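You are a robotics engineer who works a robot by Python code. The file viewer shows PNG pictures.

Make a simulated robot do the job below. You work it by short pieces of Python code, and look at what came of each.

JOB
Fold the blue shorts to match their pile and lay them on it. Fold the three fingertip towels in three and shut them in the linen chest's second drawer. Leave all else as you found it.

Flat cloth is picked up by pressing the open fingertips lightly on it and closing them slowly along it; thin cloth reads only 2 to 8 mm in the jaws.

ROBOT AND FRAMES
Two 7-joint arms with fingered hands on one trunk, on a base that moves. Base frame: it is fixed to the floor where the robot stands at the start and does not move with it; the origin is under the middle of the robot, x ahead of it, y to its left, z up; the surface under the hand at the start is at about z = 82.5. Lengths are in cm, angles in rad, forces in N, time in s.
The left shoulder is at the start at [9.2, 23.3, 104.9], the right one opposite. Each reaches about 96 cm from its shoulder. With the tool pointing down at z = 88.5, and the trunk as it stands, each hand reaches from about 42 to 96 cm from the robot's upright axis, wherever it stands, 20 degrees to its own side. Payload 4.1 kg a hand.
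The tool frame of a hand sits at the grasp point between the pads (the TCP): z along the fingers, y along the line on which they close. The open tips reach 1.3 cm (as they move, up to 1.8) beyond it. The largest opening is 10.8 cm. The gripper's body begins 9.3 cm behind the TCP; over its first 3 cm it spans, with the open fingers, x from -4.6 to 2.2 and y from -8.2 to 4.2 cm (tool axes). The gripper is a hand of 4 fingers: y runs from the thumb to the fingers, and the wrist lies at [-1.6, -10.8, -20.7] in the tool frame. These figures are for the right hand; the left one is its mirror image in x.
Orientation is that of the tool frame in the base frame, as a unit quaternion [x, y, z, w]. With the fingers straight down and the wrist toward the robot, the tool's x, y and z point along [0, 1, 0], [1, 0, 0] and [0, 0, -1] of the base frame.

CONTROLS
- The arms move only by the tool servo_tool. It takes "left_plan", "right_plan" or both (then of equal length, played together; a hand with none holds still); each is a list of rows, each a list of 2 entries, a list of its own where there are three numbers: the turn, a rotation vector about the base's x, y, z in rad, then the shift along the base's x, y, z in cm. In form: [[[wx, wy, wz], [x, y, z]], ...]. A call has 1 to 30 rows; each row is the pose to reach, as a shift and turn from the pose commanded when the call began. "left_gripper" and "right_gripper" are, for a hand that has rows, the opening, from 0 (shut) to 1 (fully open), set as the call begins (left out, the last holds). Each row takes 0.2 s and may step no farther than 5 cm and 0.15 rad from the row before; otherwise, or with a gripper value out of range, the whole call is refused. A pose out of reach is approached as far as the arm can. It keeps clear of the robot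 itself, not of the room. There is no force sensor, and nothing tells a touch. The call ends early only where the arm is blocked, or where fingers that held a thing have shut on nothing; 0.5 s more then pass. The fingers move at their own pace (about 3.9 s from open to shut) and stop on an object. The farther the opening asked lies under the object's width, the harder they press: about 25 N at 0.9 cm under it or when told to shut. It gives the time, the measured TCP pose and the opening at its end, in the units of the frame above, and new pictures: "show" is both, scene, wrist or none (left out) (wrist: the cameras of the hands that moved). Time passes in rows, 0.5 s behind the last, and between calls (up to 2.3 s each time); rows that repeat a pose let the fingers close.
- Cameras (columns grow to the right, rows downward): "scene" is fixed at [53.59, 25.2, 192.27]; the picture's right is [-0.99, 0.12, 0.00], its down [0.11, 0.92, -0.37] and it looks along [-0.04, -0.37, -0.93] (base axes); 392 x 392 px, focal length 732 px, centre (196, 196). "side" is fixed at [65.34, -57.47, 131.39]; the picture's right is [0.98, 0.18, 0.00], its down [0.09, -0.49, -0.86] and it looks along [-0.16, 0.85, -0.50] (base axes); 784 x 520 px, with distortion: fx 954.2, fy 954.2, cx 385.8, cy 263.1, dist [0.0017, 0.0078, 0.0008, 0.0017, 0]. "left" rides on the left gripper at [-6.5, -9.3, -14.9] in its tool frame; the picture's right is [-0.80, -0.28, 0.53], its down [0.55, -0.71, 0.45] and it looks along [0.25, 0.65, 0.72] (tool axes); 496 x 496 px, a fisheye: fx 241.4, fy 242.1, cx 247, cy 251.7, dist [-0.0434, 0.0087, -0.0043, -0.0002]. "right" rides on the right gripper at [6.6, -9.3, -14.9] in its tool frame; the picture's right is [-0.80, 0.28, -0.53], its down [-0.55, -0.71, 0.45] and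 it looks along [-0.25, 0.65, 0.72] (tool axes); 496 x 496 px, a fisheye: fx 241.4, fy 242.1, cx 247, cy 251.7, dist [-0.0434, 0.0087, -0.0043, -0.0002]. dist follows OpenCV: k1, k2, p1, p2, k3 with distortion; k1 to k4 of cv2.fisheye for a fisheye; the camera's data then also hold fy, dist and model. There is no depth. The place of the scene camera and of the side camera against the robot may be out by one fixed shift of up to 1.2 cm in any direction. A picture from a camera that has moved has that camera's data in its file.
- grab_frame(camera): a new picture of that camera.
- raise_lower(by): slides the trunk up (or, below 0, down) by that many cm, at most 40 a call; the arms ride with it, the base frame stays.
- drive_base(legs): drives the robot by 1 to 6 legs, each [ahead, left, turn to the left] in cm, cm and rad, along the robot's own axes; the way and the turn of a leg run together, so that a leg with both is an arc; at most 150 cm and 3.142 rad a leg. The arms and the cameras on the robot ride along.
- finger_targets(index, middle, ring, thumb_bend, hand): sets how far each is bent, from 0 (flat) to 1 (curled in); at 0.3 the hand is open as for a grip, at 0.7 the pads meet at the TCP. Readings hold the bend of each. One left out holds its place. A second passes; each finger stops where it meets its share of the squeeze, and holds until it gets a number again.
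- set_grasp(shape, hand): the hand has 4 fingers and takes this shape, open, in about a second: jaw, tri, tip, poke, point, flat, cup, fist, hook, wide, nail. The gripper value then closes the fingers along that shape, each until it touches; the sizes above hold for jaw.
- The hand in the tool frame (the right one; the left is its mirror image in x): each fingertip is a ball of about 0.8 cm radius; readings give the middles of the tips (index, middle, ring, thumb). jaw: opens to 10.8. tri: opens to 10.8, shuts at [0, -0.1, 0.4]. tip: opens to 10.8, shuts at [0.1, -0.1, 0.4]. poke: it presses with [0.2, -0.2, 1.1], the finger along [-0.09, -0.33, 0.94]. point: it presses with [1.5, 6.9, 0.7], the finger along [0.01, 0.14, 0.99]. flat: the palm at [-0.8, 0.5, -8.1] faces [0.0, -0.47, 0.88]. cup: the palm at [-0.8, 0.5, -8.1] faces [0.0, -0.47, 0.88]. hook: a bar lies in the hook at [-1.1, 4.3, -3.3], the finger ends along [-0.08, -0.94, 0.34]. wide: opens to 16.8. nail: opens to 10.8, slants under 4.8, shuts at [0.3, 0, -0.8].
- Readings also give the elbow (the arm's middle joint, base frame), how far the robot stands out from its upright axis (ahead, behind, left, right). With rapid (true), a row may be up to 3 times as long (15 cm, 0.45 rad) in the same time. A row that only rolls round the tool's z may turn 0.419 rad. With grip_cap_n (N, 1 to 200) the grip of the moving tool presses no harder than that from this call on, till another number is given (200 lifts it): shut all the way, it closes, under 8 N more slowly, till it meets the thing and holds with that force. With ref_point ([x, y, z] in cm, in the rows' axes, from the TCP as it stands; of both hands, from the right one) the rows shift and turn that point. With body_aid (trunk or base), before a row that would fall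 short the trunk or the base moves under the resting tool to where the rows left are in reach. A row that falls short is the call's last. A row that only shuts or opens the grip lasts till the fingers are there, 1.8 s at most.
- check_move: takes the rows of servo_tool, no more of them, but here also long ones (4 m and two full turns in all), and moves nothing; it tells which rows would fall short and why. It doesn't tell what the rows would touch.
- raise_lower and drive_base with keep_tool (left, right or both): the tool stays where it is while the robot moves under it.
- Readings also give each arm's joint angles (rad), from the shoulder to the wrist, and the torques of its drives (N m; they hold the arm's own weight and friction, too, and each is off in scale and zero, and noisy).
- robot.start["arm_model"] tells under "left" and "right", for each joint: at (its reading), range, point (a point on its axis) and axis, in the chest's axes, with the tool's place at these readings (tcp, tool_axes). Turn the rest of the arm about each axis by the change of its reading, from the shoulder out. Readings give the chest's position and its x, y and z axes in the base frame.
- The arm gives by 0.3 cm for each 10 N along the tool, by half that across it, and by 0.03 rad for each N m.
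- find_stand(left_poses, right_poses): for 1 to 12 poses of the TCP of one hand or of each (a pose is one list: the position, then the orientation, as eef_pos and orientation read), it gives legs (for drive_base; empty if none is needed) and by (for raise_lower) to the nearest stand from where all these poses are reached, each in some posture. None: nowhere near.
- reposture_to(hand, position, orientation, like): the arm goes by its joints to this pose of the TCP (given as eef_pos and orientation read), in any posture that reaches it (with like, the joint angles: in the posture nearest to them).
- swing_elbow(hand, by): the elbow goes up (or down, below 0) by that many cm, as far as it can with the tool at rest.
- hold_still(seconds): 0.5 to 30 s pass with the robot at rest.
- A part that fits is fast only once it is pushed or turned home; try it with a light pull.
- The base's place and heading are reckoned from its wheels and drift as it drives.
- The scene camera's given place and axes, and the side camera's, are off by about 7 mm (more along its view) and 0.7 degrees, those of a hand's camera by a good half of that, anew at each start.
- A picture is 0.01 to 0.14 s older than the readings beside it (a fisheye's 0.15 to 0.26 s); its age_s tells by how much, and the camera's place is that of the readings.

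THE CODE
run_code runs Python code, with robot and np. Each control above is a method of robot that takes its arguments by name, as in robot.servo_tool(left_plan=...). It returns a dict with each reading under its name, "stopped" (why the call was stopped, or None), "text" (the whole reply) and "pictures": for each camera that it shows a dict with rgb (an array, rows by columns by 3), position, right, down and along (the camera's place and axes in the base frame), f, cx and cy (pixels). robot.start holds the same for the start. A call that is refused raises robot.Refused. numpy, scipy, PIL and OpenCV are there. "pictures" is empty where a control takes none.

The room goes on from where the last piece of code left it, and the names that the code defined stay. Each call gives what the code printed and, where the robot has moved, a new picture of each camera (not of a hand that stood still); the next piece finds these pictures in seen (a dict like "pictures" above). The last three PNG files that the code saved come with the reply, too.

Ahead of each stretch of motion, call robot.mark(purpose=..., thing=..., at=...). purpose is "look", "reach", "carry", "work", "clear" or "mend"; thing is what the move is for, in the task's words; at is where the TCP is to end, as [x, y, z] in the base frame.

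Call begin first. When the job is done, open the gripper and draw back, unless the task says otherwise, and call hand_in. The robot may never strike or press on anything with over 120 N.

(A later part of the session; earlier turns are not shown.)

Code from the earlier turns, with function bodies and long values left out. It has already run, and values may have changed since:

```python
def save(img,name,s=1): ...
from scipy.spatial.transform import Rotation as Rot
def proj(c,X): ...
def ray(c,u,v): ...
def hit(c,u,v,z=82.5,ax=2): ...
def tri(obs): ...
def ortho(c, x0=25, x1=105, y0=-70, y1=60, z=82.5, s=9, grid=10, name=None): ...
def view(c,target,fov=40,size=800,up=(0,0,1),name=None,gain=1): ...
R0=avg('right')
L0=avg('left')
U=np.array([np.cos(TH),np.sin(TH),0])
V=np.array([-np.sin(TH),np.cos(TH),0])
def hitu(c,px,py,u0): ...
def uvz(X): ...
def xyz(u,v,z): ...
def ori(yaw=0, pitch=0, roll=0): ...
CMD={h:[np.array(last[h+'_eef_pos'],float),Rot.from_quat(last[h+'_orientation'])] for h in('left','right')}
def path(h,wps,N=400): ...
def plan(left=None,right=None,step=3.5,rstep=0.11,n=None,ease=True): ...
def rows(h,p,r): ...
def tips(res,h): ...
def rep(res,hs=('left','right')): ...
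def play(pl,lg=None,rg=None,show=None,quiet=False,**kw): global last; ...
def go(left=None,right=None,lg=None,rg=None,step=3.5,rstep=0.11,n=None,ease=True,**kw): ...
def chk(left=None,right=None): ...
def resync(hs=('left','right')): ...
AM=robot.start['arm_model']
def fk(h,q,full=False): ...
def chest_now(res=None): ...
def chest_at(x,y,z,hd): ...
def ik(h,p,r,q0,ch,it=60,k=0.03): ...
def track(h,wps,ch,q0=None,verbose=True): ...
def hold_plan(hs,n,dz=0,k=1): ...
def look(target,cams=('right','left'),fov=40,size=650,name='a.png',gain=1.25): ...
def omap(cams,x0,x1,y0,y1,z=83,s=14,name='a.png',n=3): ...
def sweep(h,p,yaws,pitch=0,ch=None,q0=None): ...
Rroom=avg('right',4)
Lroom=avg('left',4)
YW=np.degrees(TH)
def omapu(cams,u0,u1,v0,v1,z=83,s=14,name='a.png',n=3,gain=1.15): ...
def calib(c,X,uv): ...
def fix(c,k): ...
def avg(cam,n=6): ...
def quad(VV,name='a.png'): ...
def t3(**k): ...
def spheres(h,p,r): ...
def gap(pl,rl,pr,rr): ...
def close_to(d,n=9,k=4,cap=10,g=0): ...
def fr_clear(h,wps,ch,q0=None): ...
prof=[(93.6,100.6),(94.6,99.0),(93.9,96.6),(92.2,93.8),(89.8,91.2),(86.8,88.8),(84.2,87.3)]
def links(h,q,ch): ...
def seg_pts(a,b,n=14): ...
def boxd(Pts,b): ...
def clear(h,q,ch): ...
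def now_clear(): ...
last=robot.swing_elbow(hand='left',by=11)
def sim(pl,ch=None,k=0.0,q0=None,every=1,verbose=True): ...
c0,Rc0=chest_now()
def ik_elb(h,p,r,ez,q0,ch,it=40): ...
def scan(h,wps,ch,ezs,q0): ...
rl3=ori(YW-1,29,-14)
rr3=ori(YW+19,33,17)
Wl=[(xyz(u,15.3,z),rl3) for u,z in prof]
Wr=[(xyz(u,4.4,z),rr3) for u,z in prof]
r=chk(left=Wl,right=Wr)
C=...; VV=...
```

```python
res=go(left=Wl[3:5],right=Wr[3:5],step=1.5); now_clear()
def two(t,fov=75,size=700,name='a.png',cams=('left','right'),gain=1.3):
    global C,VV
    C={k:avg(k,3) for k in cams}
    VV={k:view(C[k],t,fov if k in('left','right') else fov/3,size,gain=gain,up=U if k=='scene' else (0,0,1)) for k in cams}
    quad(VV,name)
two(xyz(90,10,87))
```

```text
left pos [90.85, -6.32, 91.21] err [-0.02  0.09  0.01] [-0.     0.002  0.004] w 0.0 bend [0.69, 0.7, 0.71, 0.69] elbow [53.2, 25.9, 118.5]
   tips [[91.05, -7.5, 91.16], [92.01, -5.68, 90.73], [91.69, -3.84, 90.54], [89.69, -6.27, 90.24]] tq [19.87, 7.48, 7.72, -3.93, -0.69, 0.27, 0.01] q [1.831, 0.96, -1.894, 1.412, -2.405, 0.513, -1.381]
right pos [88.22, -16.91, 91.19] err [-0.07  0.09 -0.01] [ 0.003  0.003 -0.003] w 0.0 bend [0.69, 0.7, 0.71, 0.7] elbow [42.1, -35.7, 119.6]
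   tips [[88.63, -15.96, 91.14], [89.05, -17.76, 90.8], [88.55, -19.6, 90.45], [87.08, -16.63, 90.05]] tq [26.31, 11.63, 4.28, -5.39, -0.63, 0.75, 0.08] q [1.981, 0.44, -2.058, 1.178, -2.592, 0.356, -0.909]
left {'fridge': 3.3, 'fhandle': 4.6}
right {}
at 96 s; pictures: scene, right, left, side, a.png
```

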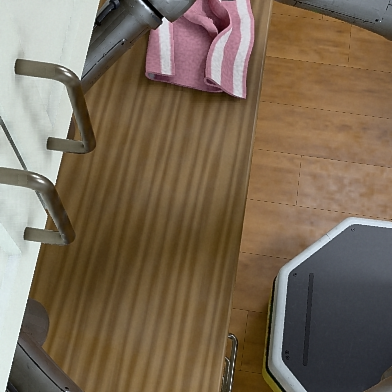

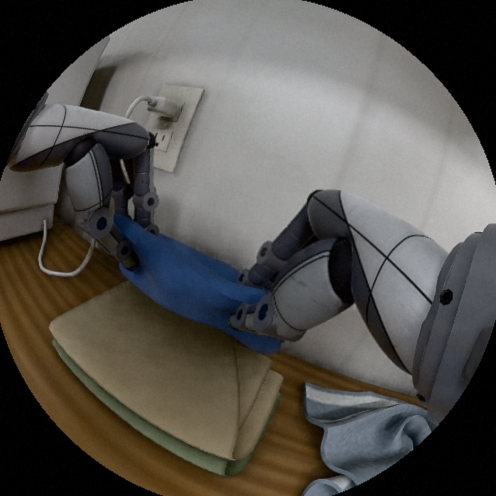

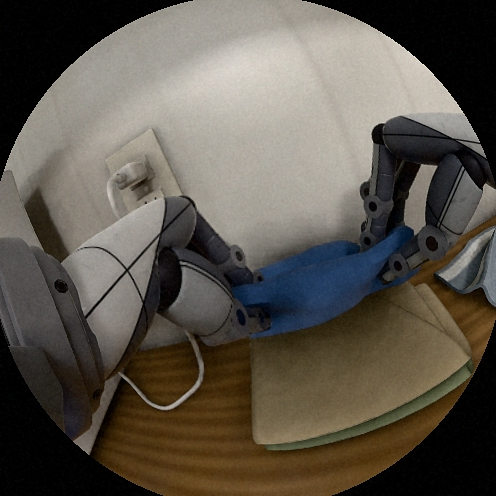

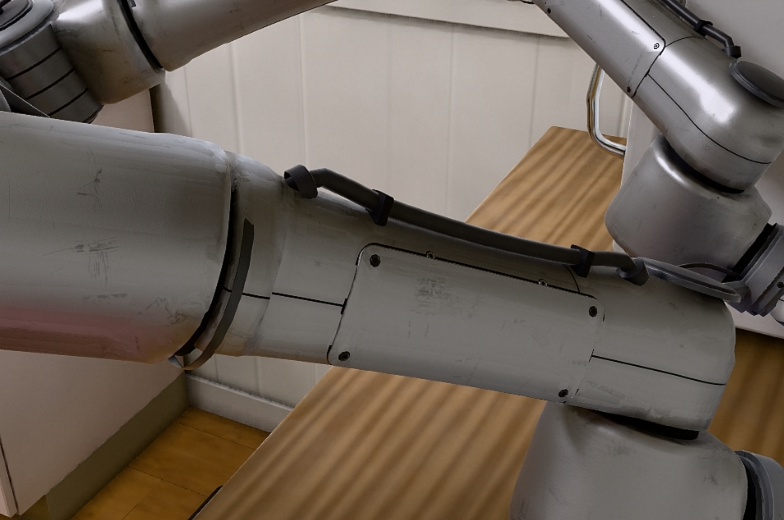

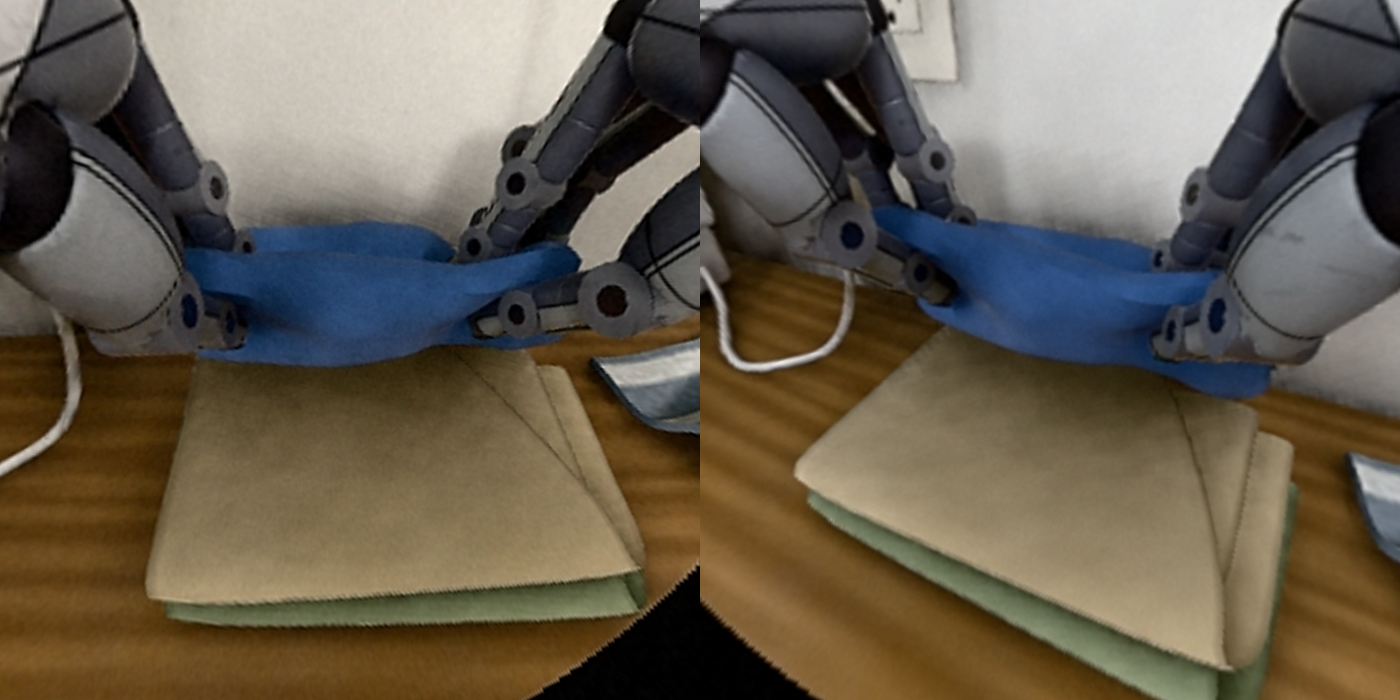

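```python
rl4=ori(YW-1,24,-14); rr4=ori(YW+19,27,17)
res=go(left=[(xyz(86.8,15.3,89),rl3),(xyz(83.6,15.3,87.5),rl4)],right=[(xyz(86.8,4.4,89),rr3),(xyz(83.6,4.4,87.5),rr4)],step=1.5); now_clear()
two(xyz(89,10,86))
```

```text
left pos [84.81, -4.89, 87.7] err [-0.03  0.05  0.2 ] [-0.002 -0.    -0.   ] w 0.0 bend [0.69, 0.69, 0.71, 0.69] elbow [52.2, 29.0, 118.4]
   tips [[84.94, -5.98, 87.69], [85.94, -4.27, 87.14], [85.66, -2.41, 87.01], [83.58, -4.79, 86.82]] tq [16.88, 5.02, 7.29, -2.75, -0.07, 0.23, -0.09] q [1.817, 1.044, -1.89, 1.621, -2.436, 0.588, -1.335]
right pos [82.27, -15.5, 87.78] err [0.01 0.03 0.28] [-0.001 -0.006 -0.001] w 0.0 bend [0.69, 0.7, 0.71, 0.7] elbow [41.2, -37.6, 120.7]
   tips [[82.64, -14.54, 87.68], [83.14, -16.25, 87.33], [82.64, -18.15, 86.95], [81.02, -15.27, 86.74]] tq [21.26, 9.48, 4.3, -1.32, -0.21, 0.07, 0.0] q [1.993, 0.499, -2.037, 1.391, -2.574, 0.436, -0.925]
left {'fridge': 4.0, 'fhandle': 3.8}
right {}
at 98 s; pictures: scene, right, left, side, a.png
```

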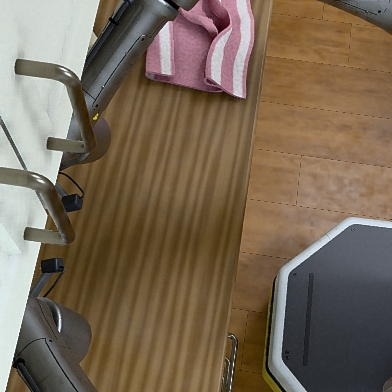

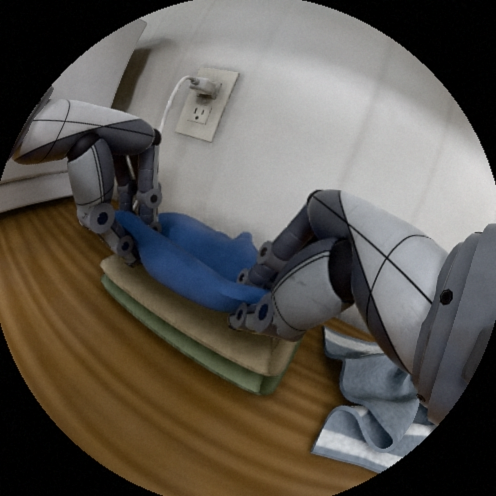

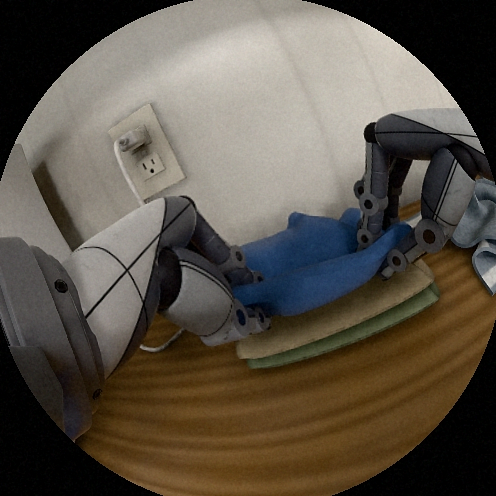

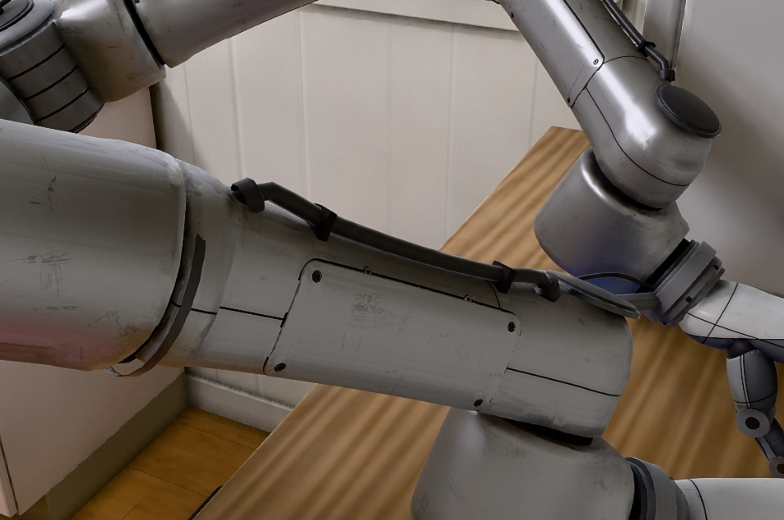

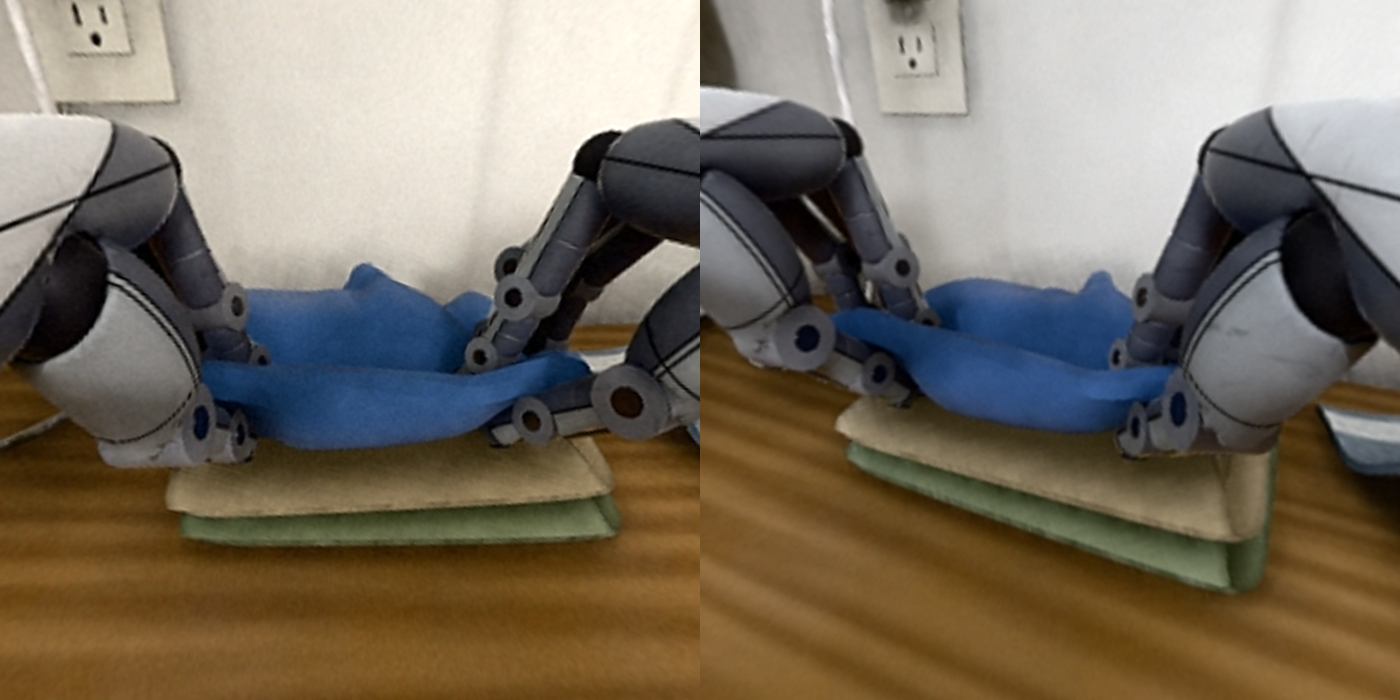

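```python
print('peak',t3(left=(363,264),right=(1098-700,271)))
print('peak foot',t3(left=(344,288),right=(1078-700,293)))
print('pile near-left',t3(left=(167,508),right=(837-700,430)),'near-right',t3(left=(612,492),right=(1229-700,540)))
print('green',t3(left=(183,540),right=(850-700,462)),t3(left=(613,536),right=(1230-700,590)))
two(xyz(94,10,87),fov=40)
```

```text
peak (array([94.4,  8.8, 88.7]), array([0.15, 0.15]))
peak foot (array([94.2,  9.9, 87.3]), array([0.11, 0.11]))
pile near-left (array([80.6, 17.5, 84.8]), array([0.07, 0.07])) near-right (array([80.1,  0.5, 84.7]), array([0.11, 0.11]))
green (array([80.6, 17.3, 82.9]), array([0.09, 0.09])) (array([79.6,  0.1, 82.8]), array([0.17, 0.17]))
at 98 s; pictures: a.png
```

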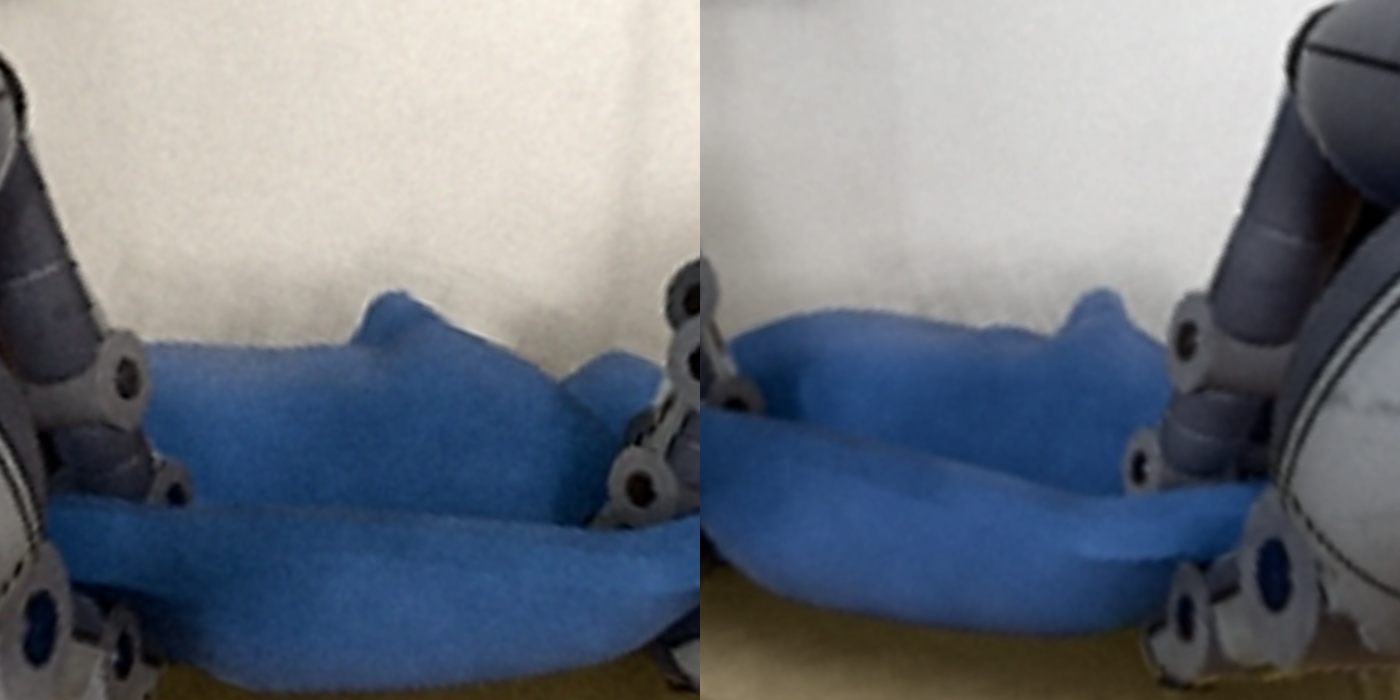

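```python
res=go(left=[(xyz(82.3,15.3,88.1),rl4)],right=[(xyz(82.3,4.4,88.1),rr4)],step=0.8,quiet=True)
robot.mark(purpose='clear',thing='blue shorts',at=xyz(72,18,97).round(1).tolist())
def prehold(pl,n):
    hp=hold_plan(list(pl),n)
    return {h:(np.vstack([hp[h][0],pl[h][0]]),Rot.concatenate([hp[h][1],pl[h][1]])) for h in pl}
pl=plan(left=[(xyz(80.5,15.4,88.4),ori(YW-1,18,-12)),(xyz(76.5,16,89.3),ori(YW-2,10,-8)),(xyz(72,18,97),ori(YW-4,8,-4))],
        right=[(xyz(80.5,4.3,88.4),ori(YW+18,20,15)),(xyz(76.5,3.3,89.3),ori(YW+15,12,10)),(xyz(72,-2,97),ori(YW+10,8,4))],step=1.7)
sim(pl)
res=play(prehold(pl,3),lg=0.42,rg=0.42,grip_cap_n=10); now_clear()
two(xyz(89,9,86),fov=60)
```

```text
left clear {'fridge': 4.5, 'fhandle': 4.8, 'cab': 6.8} minmarg 0.40 j3 maxerr 0.0 end q [ 2.21  1.21 -2.15  1.74 -1.59  0.65 -2.14] elb [ 36.  43. 128.]
right clear {'cab': 6.9} minmarg 0.03 j3 maxerr 15.9 end q [ 2.71  0.13 -2.54  1.73 -2.83 -0.06  0.13] elb [ 31.  -8. 136.]
left pos [74.18, 0.45, 97.0] err [-0.03  0.02  0.  ] [-0.005 -0.001  0.   ] w 4.65 bend [0.53, 0.53, 0.53, 0.51] elbow [44.5, 33.4, 127.8]
   tips [[76.88, -1.29, 97.06], [77.38, 0.5, 96.93], [77.99, 2.26, 97.28], [71.4, 1.61, 96.31]] tq [15.63, -1.27, 8.68, -4.37, 0.3, -0.36, 0.16] q [2.215, 1.215, -2.155, 1.752, -1.6, 0.646, -2.129]
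right pos [69.4, -18.92, 97.0] err [-0.08  0.08  0.  ] [ 0.004 -0.002  0.006] w 4.51 bend [0.53, 0.53, 0.53, 0.53] elbow [32.7, -39.6, 132.2]
   tips [[72.48, -18.24, 97.01], [72.5, -20.02, 97.01], [72.25, -21.92, 97.08], [66.43, -19.0, 96.25]] tq [20.6, 7.7, 5.26, -5.2, 0.16, -0.43, 0.14] q [2.316, 0.686, -2.161, 1.587, -1.484, 0.579, -1.883]
left {'fridge': 7.2, 'cab': 6.7}
right {'cab': 3.8}
at 104 s; pictures: scene, right, left, side, a.png
```

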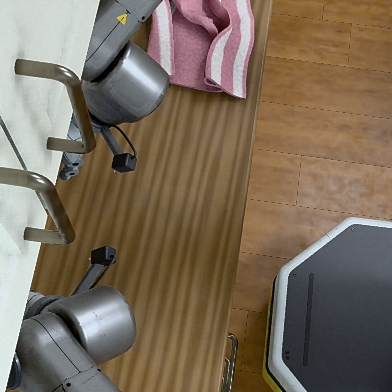

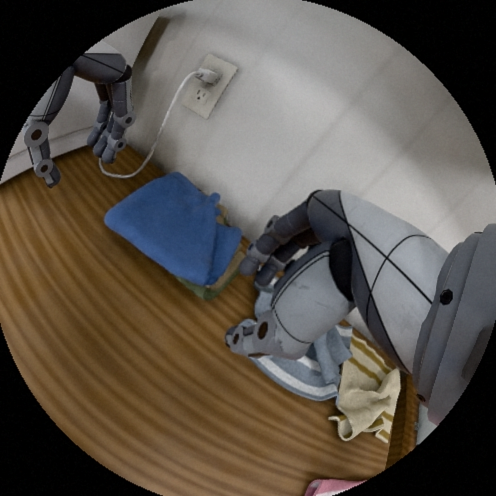

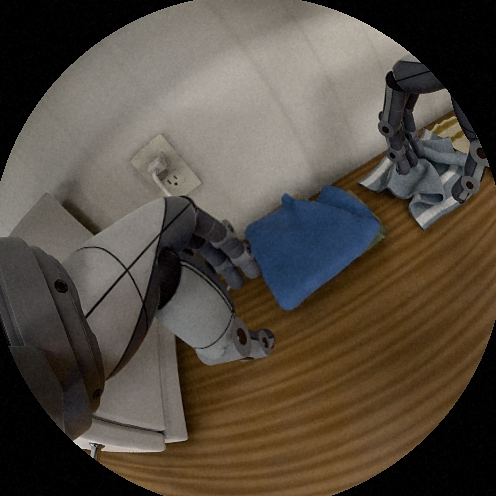

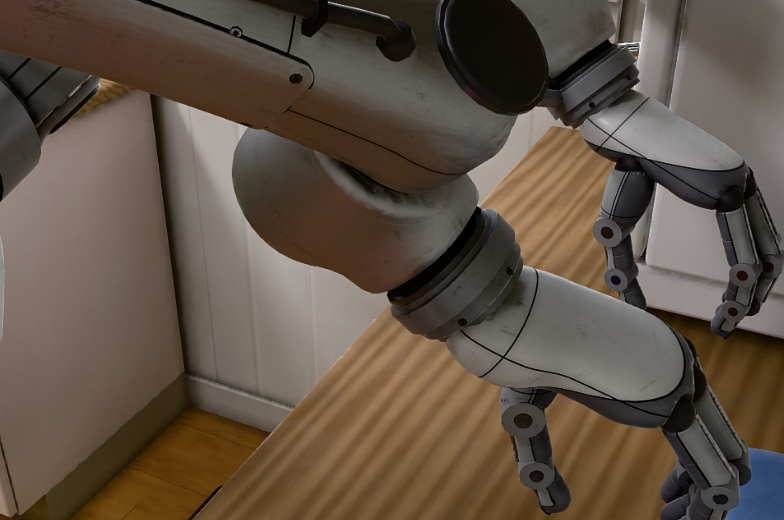

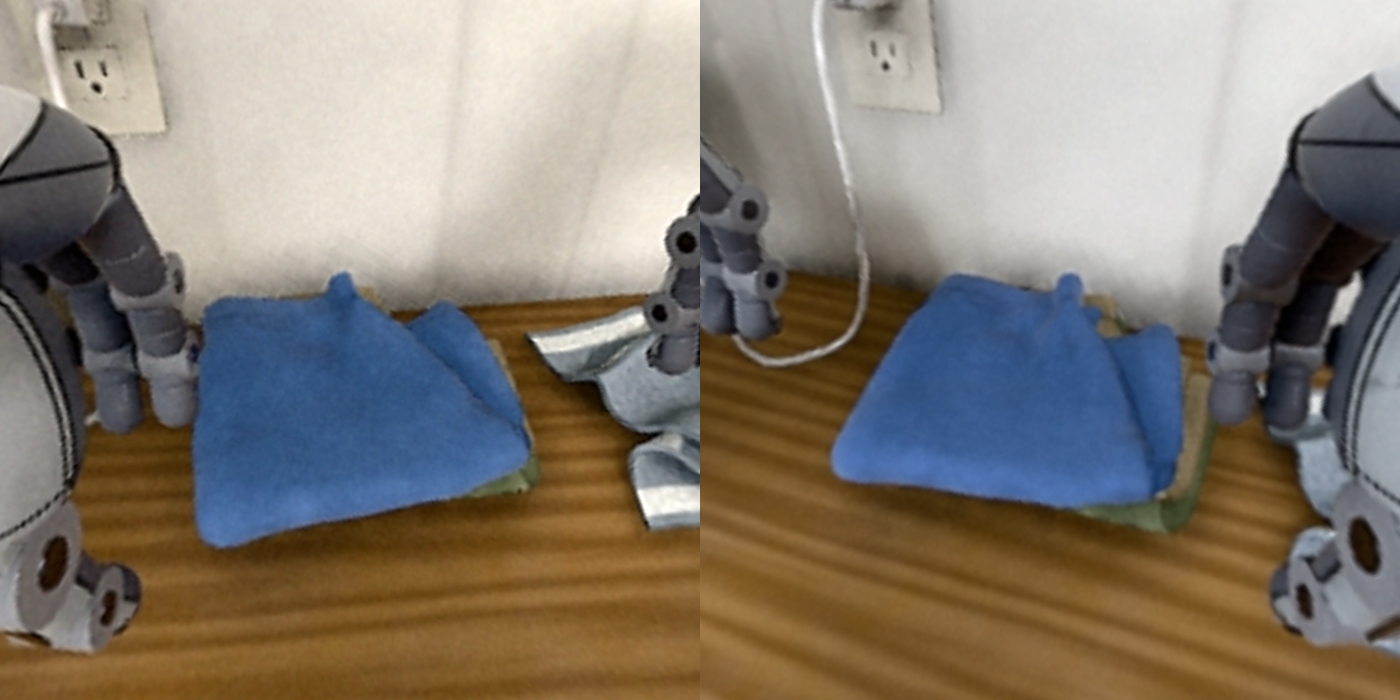

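```python
print('near-left',t3(left=(210,545),right=(838-700,476)),'near-right',t3(left=(525,462),right=(1148-700,499)))
print('waist-left',t3(left=(212,300),right=(948-700,275)),'peak',t3(left=(341,271),right=(1070-700,273)),'hem',t3(left=(447,302),right=(1160-700,324)))
omapu([C['left'],C['right']],70,102,-8,26,z=86.3,s=20,name='a.png')
omapu([C['right']],40,100,-62,5,z=83,s=14,name='b.png')
omapu([R0,Rroom],40,100,-62,5,z=83,s=11,name='c.png')
```

```text
near-left (array([76.9, 17.5, 85.2]), array([0.04, 0.04])) near-right (array([78.8,  1.4, 86.2]), array([0.06, 0.06]))
waist-left (array([93. , 17.4, 87.9]), array([0.01, 0.01])) peak (array([93.9,  8.9, 88.8]), array([0.05, 0.05])) hem (array([90.8,  2.4, 87.8]), array([0.12, 0.12]))
at 104 s; pictures: a.png, b.png, c.png
```

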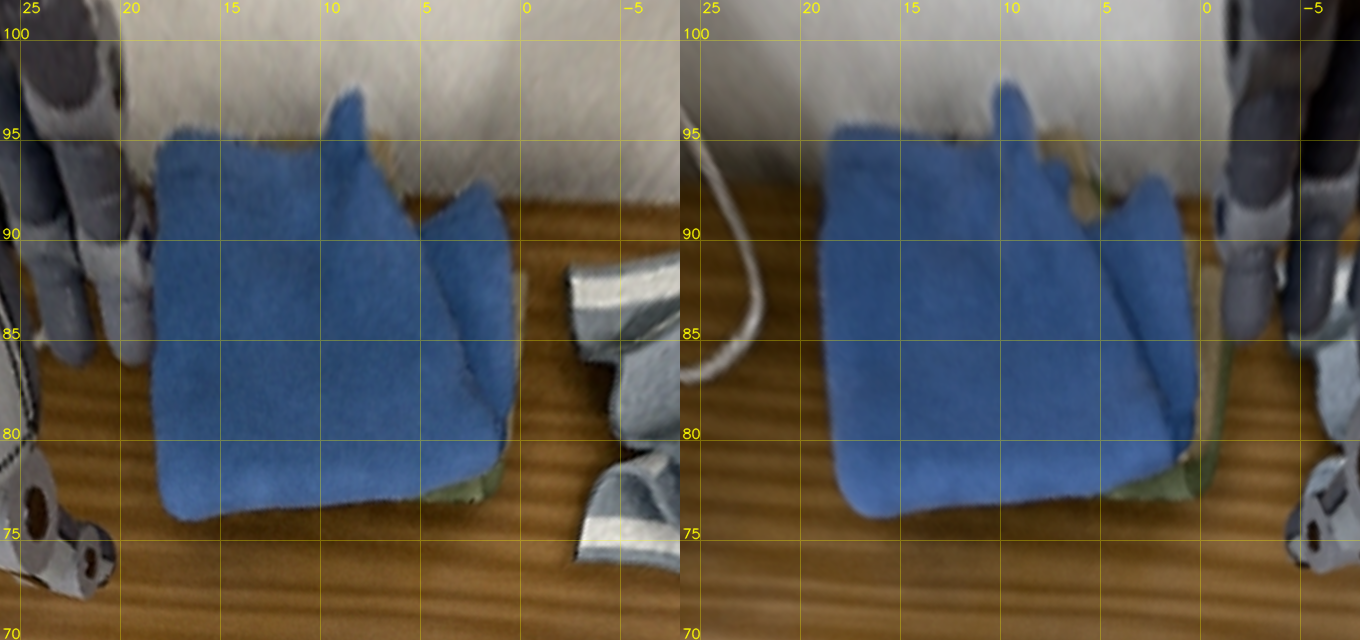

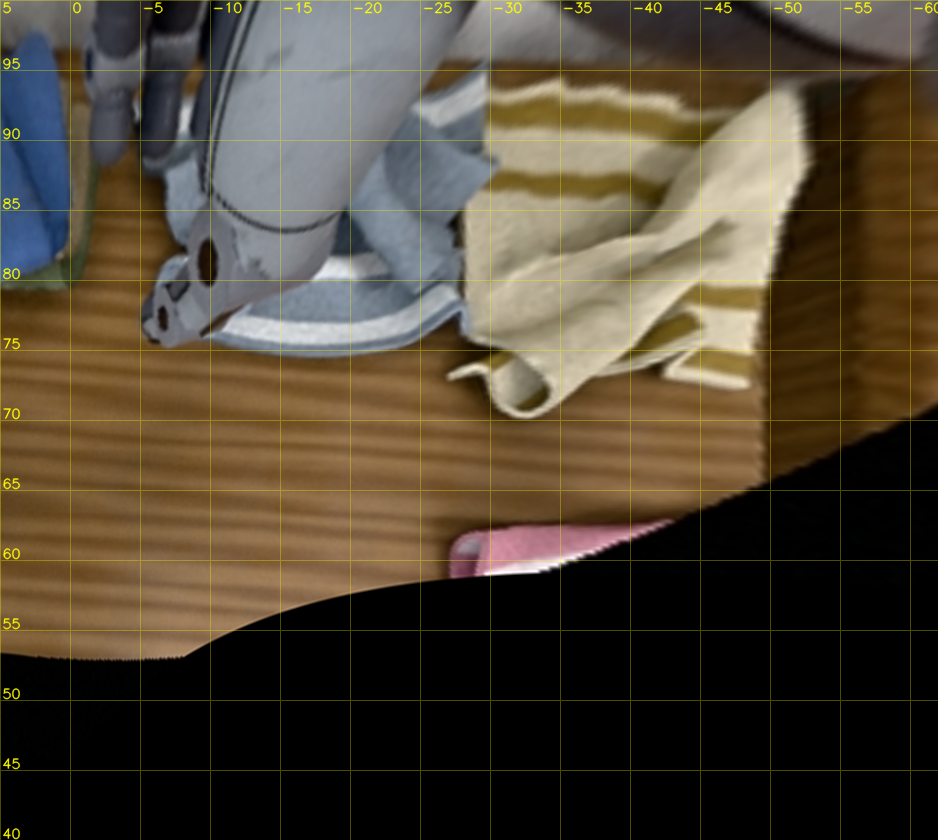

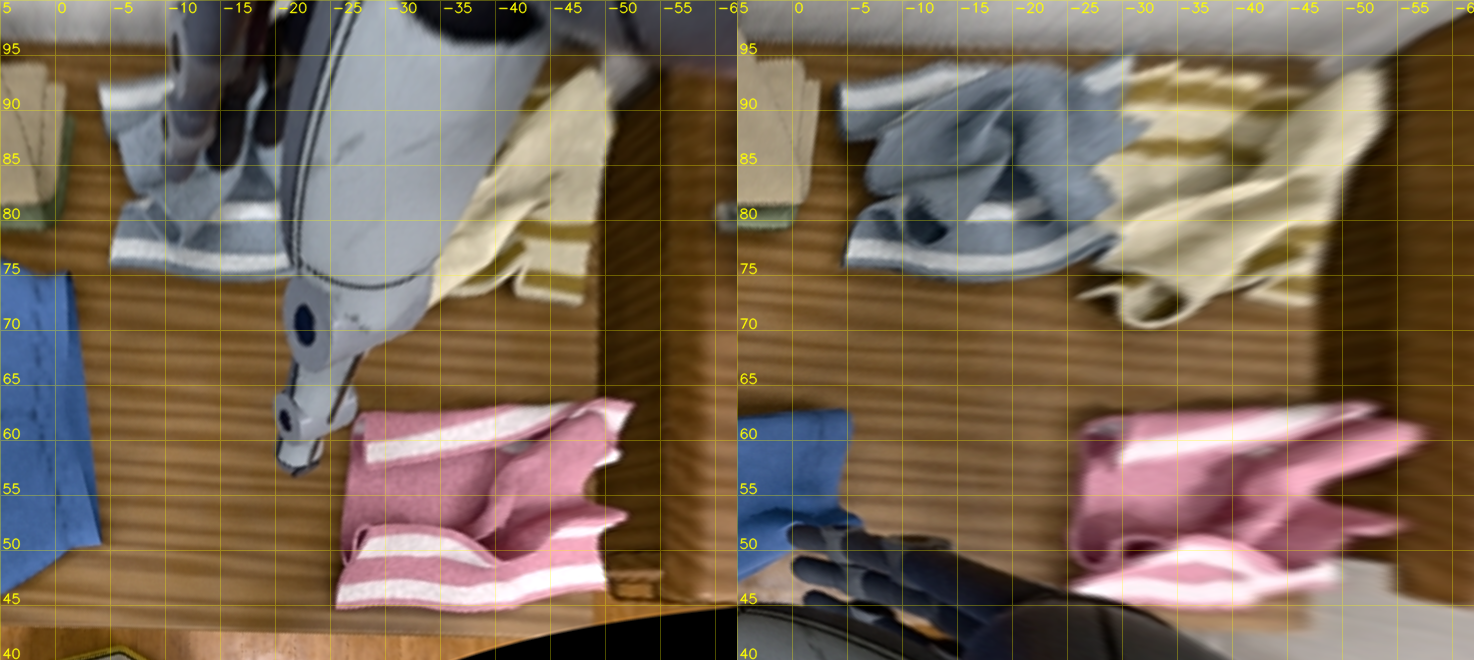

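```python
va=view(Lroom,xyz(42,15,50),75,900,gain=1.3); vb=view(L0,xyz(42,19,55),50,900,gain=1.3,up=U)
save(va['rgb'],'a.png'); save(vb['rgb'],'b.png')
vc=view(Rroom,xyz(65,-50,86),50,800,gain=1.2); vd=view(R0,xyz(65,-50,86),70,800,gain=1.2)
save(np.hstack([vc['rgb'],vd['rgb']]),'c.png')
```

```text
at 104 s; pictures: a.png, b.png, c.png
```

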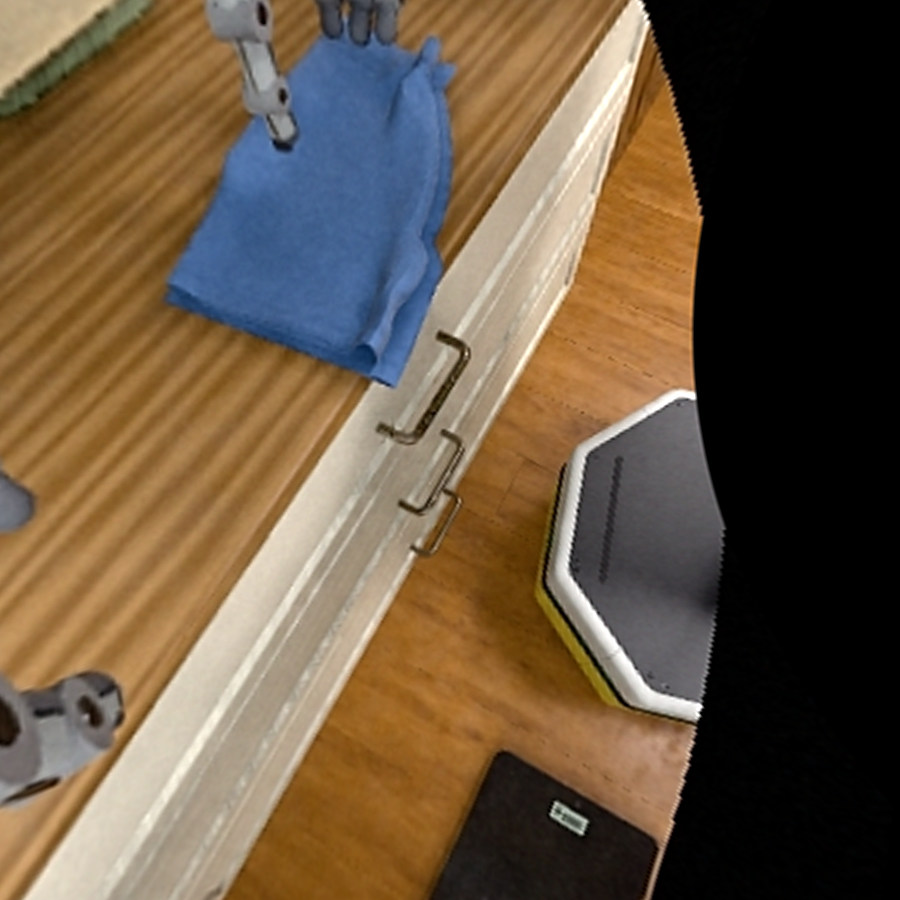

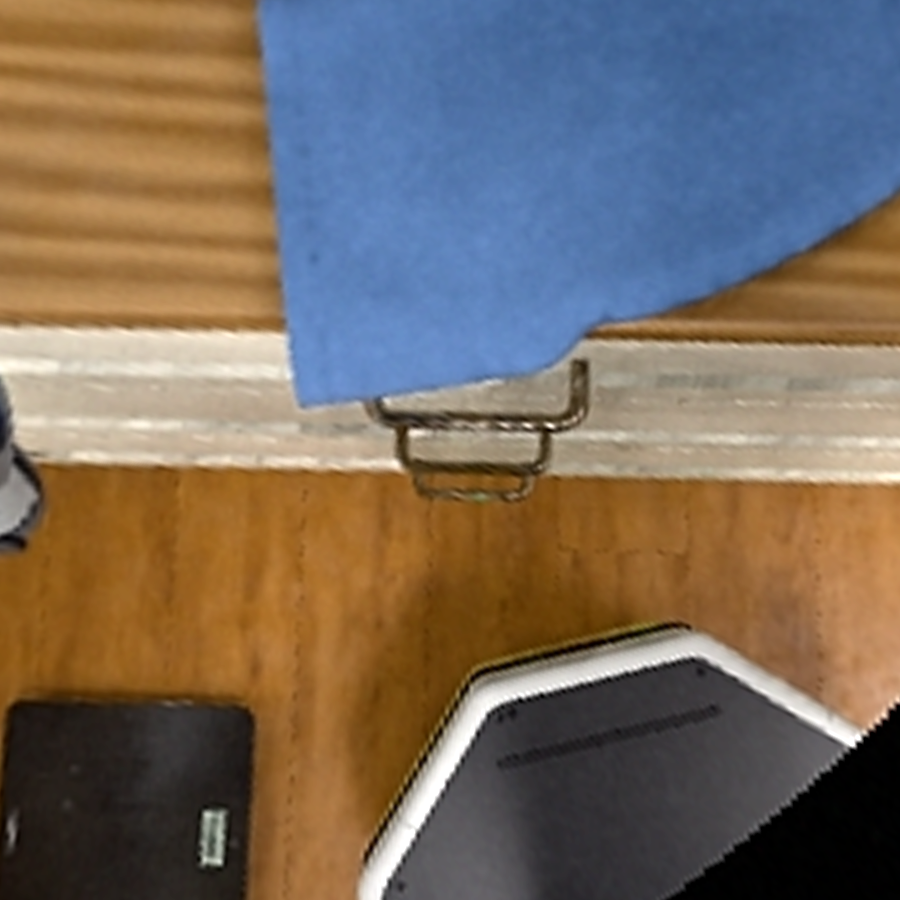

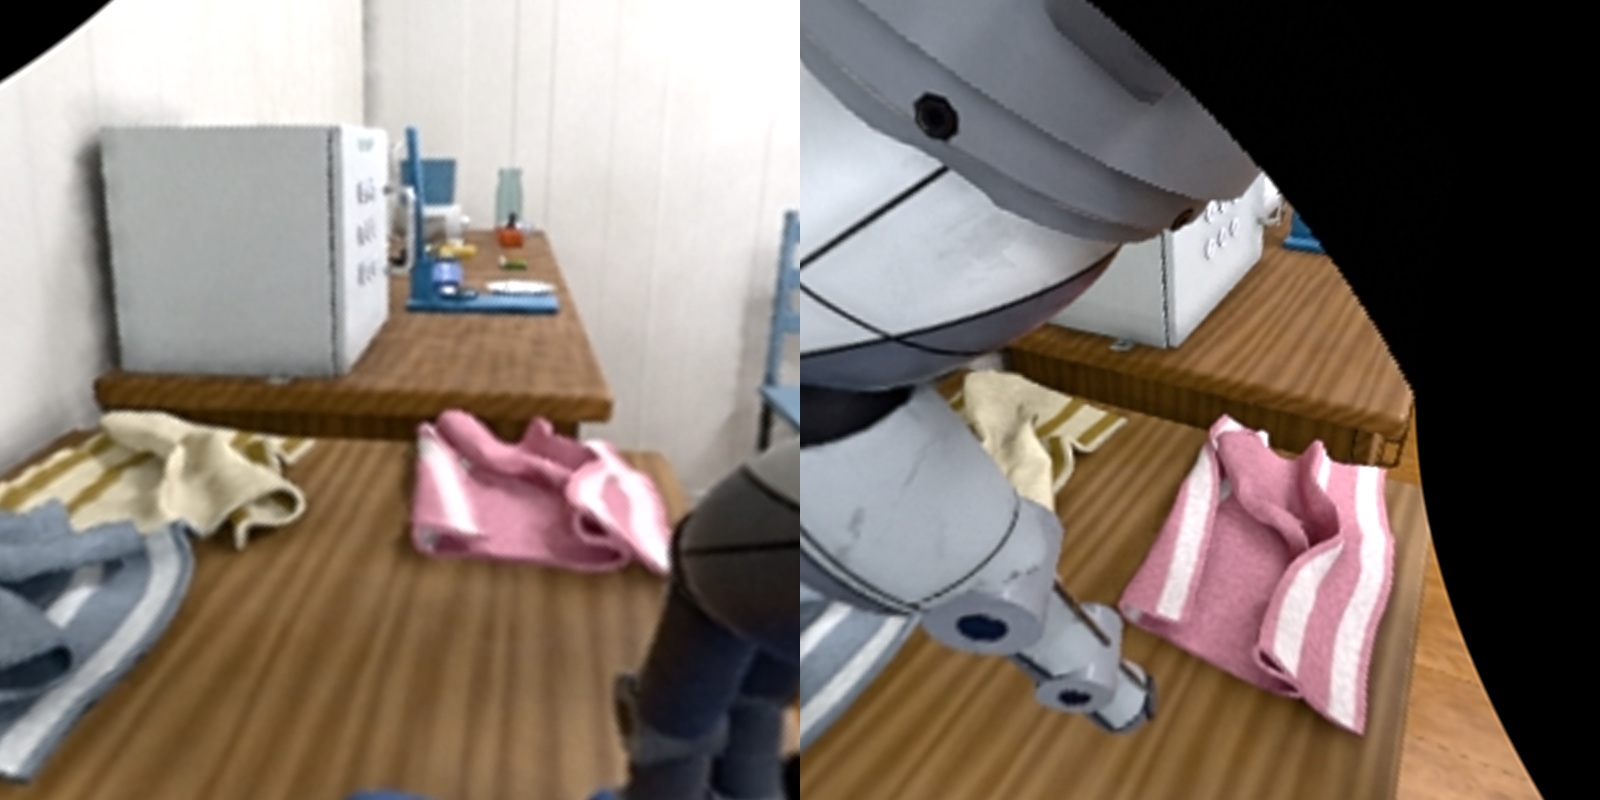

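```python
def tt(*o):
    X,r=tri(o); return uvz(X).round(1),r
print('h1 right root',tt((va,438,336),(vb,580,361)),'h1 right corner',tt((va,466,351),(vb,577,420)),'h1 left corner',tt((va,411,439),(vb,381,417)))
print('h2 right corner',tt((va,461,446),(vb,543,467)),'left',tt((va,421,511),(vb,407,464)))
print('h3 right corner',tt((va,459,499),(vb,523,495)),'left',tt((va,431,552),(vb,423,493)))
print('base corner',tt((va,543,578),(vb,472,683)),tt((va,568,462),(vb,690,629)))
print('scale',tt((va,500,750),(vb,252,707)),uvz(hit(L0,820/2.4,1112/2.4,2)).round(1),uvz(hit(L0,682/2.4,1120/2.4,2)).round(1))
print('table front corner',tt((vc,609,398),(vd,1413-800,427)),'oven corner',tt((vc,342,375),(vd,1173-800,347)))
print('counter front right',tt((vc,660,452),(vd,1428-800,488)))
print('pink left corner',tt((vc,668,574),(vd,1363-800,736)),'pink right corner',tt((vc,607,442),(vd,1385-800,466)),'pink peak',tt((vc,447,411),(vd,1227-800,416)))
print('counter left end',uvz(hit(Lroom,345/2.2,966/2.2)).round(1))
print('chest foot',[uvz(hit(va,*p,0)).round(1) for p in[(572,290),(225,898)]])
```

```text
h1 right root (array([45. , 11.8, 68.3]), array([0.05, 0.05])) h1 right corner (array([41.8, 12. , 68.2]), array([0.01, 0.01])) h1 left corner (array([42. , 22.5, 68.4]), array([0.04, 0.04]))
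h2 right corner (array([42., 12., 45.]), array([0.04, 0.04])) left (array([42.2, 22.4, 46.1]), array([0.06, 0.06]))
h3 right corner (array([41.7, 12.3, 23.6]), array([0.01, 0.01])) left (array([41.8, 22.2, 23.5]), array([0.09, 0.09]))
base corner (array([23.7, 17.5, 22.1]), array([0.41, 0.41])) (array([28.2, -5.7, 15.2]), array([0.07, 0.07]))
scale (array([18. , 43.5,  1.1]), array([0.28, 0.28])) [-10.6  44.1   2. ] [-10.1  73.9   2. ]
table front corner (array([ 45.4, -55.1,  85. ]), array([0.64, 0.64])) oven corner (array([ 71.7, -58.6,  85.9]), array([0.14, 0.14]))
counter front right (array([ 42.2, -50.1,  81.9]), array([0.19, 0.19]))
pink left corner (array([ 45.3, -26. ,  82.4]), array([0.8, 0.8])) pink right corner (array([ 46.5, -51.6,  82.1]), array([0.02, 0.02])) pink peak (array([ 61.1, -48.2,  85.9]), array([0.47, 0.47]))
counter left end [44.6 81.9 82.5]
chest foot [array([ 44.1, -54.3,   0. ]), array([48.3, 83.2,  0. ])]
at 104 s; pictures: none, as the robot has not moved
```

```python
r0=ori(YW+3,0); r1=ori(YW-3,0)
W=[(xyz(80,13,94.5),ori(YW,3)),(xyz(84.8,10.3,90.5),r0),(xyz(85,10.2,87.35),r0)]
pl=plan(left=W,step=2.4); sim(pl)
r=chk(left=W+[(xyz(87.7,10.2,87.2),r1)])
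if 'short' not in r['text']:
    robot.mark(purpose='reach',thing='blue shorts',at=W[-1][0].round(1).tolist())
    res=play(pl); now_clear()
    two(xyz(87,10,86),fov=50)
```

```text
left clear {'fridge': 7.3, 'cab': 5.3, 'fhandle': 6.9} minmarg 0.42 j3 maxerr 0.0 end q [ 1.92  0.72 -2.09  1.11 -1.35  0.74 -2.3 ] elb [ 49.  29. 120.]
every row is in reach
left fingertips at the last pose, as now bent (base frame): [[90.3, -12.6, 86.7], [90.8, -10.7, 86.8], [91.4, -9.0, 87.2], [84.7, -9.6, 87.0]]
left pos [84.93, -10.3, 87.56] err [-0.07 -0.08  0.21] [-0.004 -0.001 -0.002] w 4.62 bend [0.53, 0.54, 0.53, 0.51] elbow [54.0, 17.3, 119.9]
   tips [[87.76, -11.67, 87.17], [88.08, -9.86, 87.14], [88.53, -8.08, 87.6], [81.97, -9.42, 87.31]] tq [19.55, 5.25, 6.09, -4.42, 0.63, -0.35, 0.16] q [1.922, 0.738, -2.073, 1.131, -1.368, 0.745, -2.281]
left {'fhandle': 6.9}
right {'cab': 3.8}
at 106 s; pictures: scene, left, side, a.png
```

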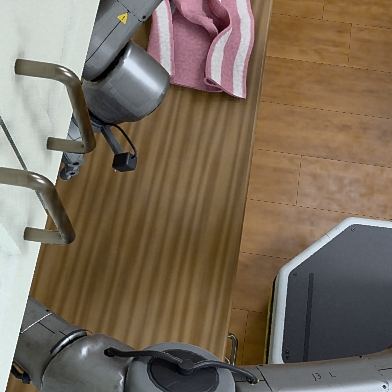

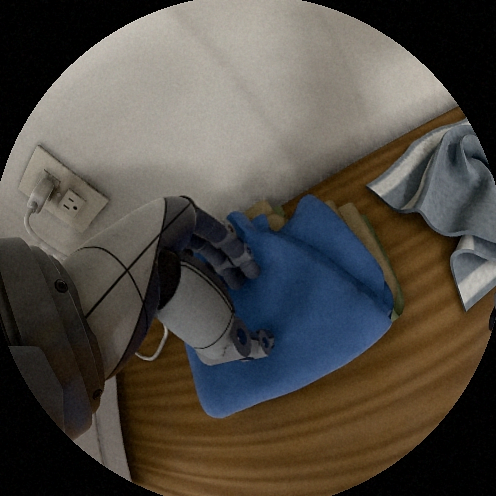

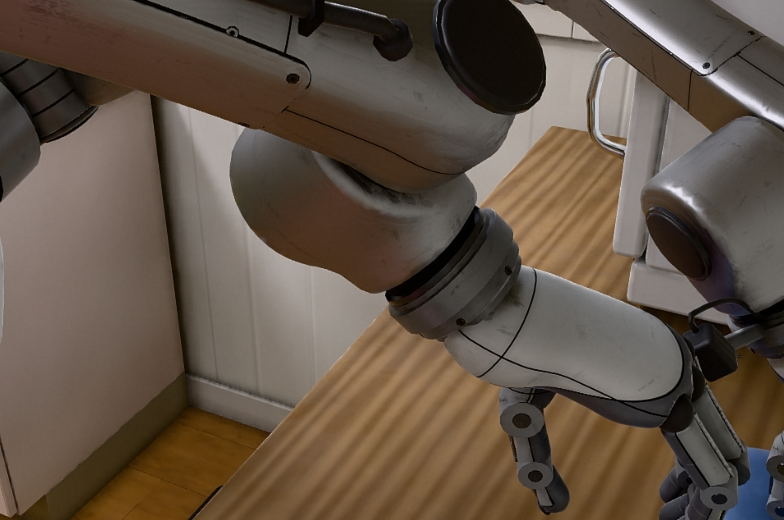

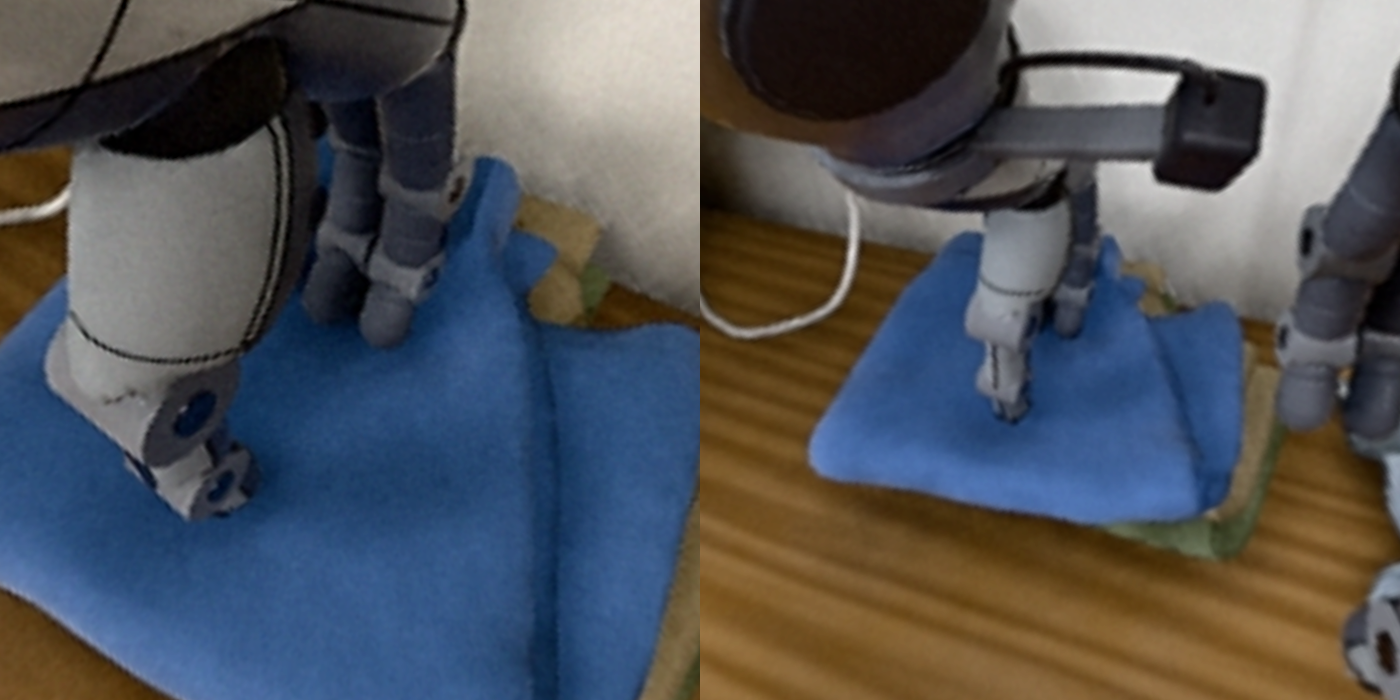

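```python
robot.mark(purpose='work',thing='blue shorts',at=xyz(87.7,9.9,87.3).round(1).tolist())
res=go(left=[(xyz(87.8,9.9,87.3),r1)],step=0.6)
robot.mark(purpose='clear',thing='blue shorts',at=xyz(68,12,98).round(1).tolist())
pl=plan(left=[(xyz(87.3,9.9,91),r1),(xyz(80,11,96),ori(YW-3,3)),(xyz(66,12,98),ori(YW-8,3))],right=[(xyz(71,-3,97.5),ori(YW+10,8,4)),(xyz(66,-8,98),ori(YW+8,6,2)),(xyz(58,-16,98),ori(YW+5,3))],step=3)
sim(pl)
res=play(pl); now_clear()
two(xyz(89,9,86),fov=50)
```

```text
left pos [87.59, -11.22, 87.47] err [-0.06 -0.04  0.17] [-0.004 -0.001  0.008] w 4.55 bend [0.53, 0.53, 0.53, 0.53] elbow [55.0, 16.8, 117.0]
   tips [[90.33, -12.96, 87.11], [90.83, -11.22, 87.01], [91.38, -9.36, 87.51], [84.6, -10.09, 87.09]] tq [21.38, 7.25, 6.84, -3.96, 0.4, -0.58, 0.13] q [1.838, 0.71, -1.986, 0.981, -1.29, 0.747, -2.531]
left clear {'fridge': 6.9, 'fhandle': 6.1, 'cab': 4.4, 'cabhandle': 6.3} minmarg 0.43 j7 maxerr 0.0 end q [ 2.28  1.14 -2.09  1.85 -1.55  0.8  -2.1 ] elb [ 36.  40. 130.]
right clear {'cab': 3.8} minmarg 0.25 j3 maxerr 0.0 end q [ 2.56  1.03 -2.32  2.08 -1.56  0.7  -1.8 ] elb [ 31. -42. 136.]
left pos [66.91, -3.98, 98.07] err [-0.05 -0.    0.07] [-0.003  0.002  0.004] w 4.51 bend [0.53, 0.53, 0.53, 0.53] elbow [43.9, 30.4, 130.6]
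   tips [[69.45, -5.86, 97.83], [70.02, -4.16, 97.82], [70.85, -2.47, 98.27], [64.21, -2.59, 97.58]] tq [14.46, -0.75, 8.14, -4.76, 0.33, -0.32, 0.09] q [2.306, 1.136, -2.122, 1.862, -1.538, 0.78, -2.093]
right pos [52.49, -29.21, 98.15] err [-0.07  0.07  0.15] [-0.001 -0.003  0.002] w 4.51 bend [0.53, 0.53, 0.53, 0.53] elbow [20.5, -50.4, 134.4]
   tips [[55.61, -28.81, 97.84], [55.47, -30.58, 97.95], [55.07, -32.44, 98.18], [49.47, -29.07, 97.67]] tq [14.63, -0.25, 5.69, -4.3, 0.02, -0.17, 0.13] q [2.475, 1.098, -2.173, 2.089, -1.606, 0.82, -1.791]
left {'cab': 5.6, 'cabhandle': 6.6}
right {}
at 111 s; pictures: scene, right, left, side, a.png
```

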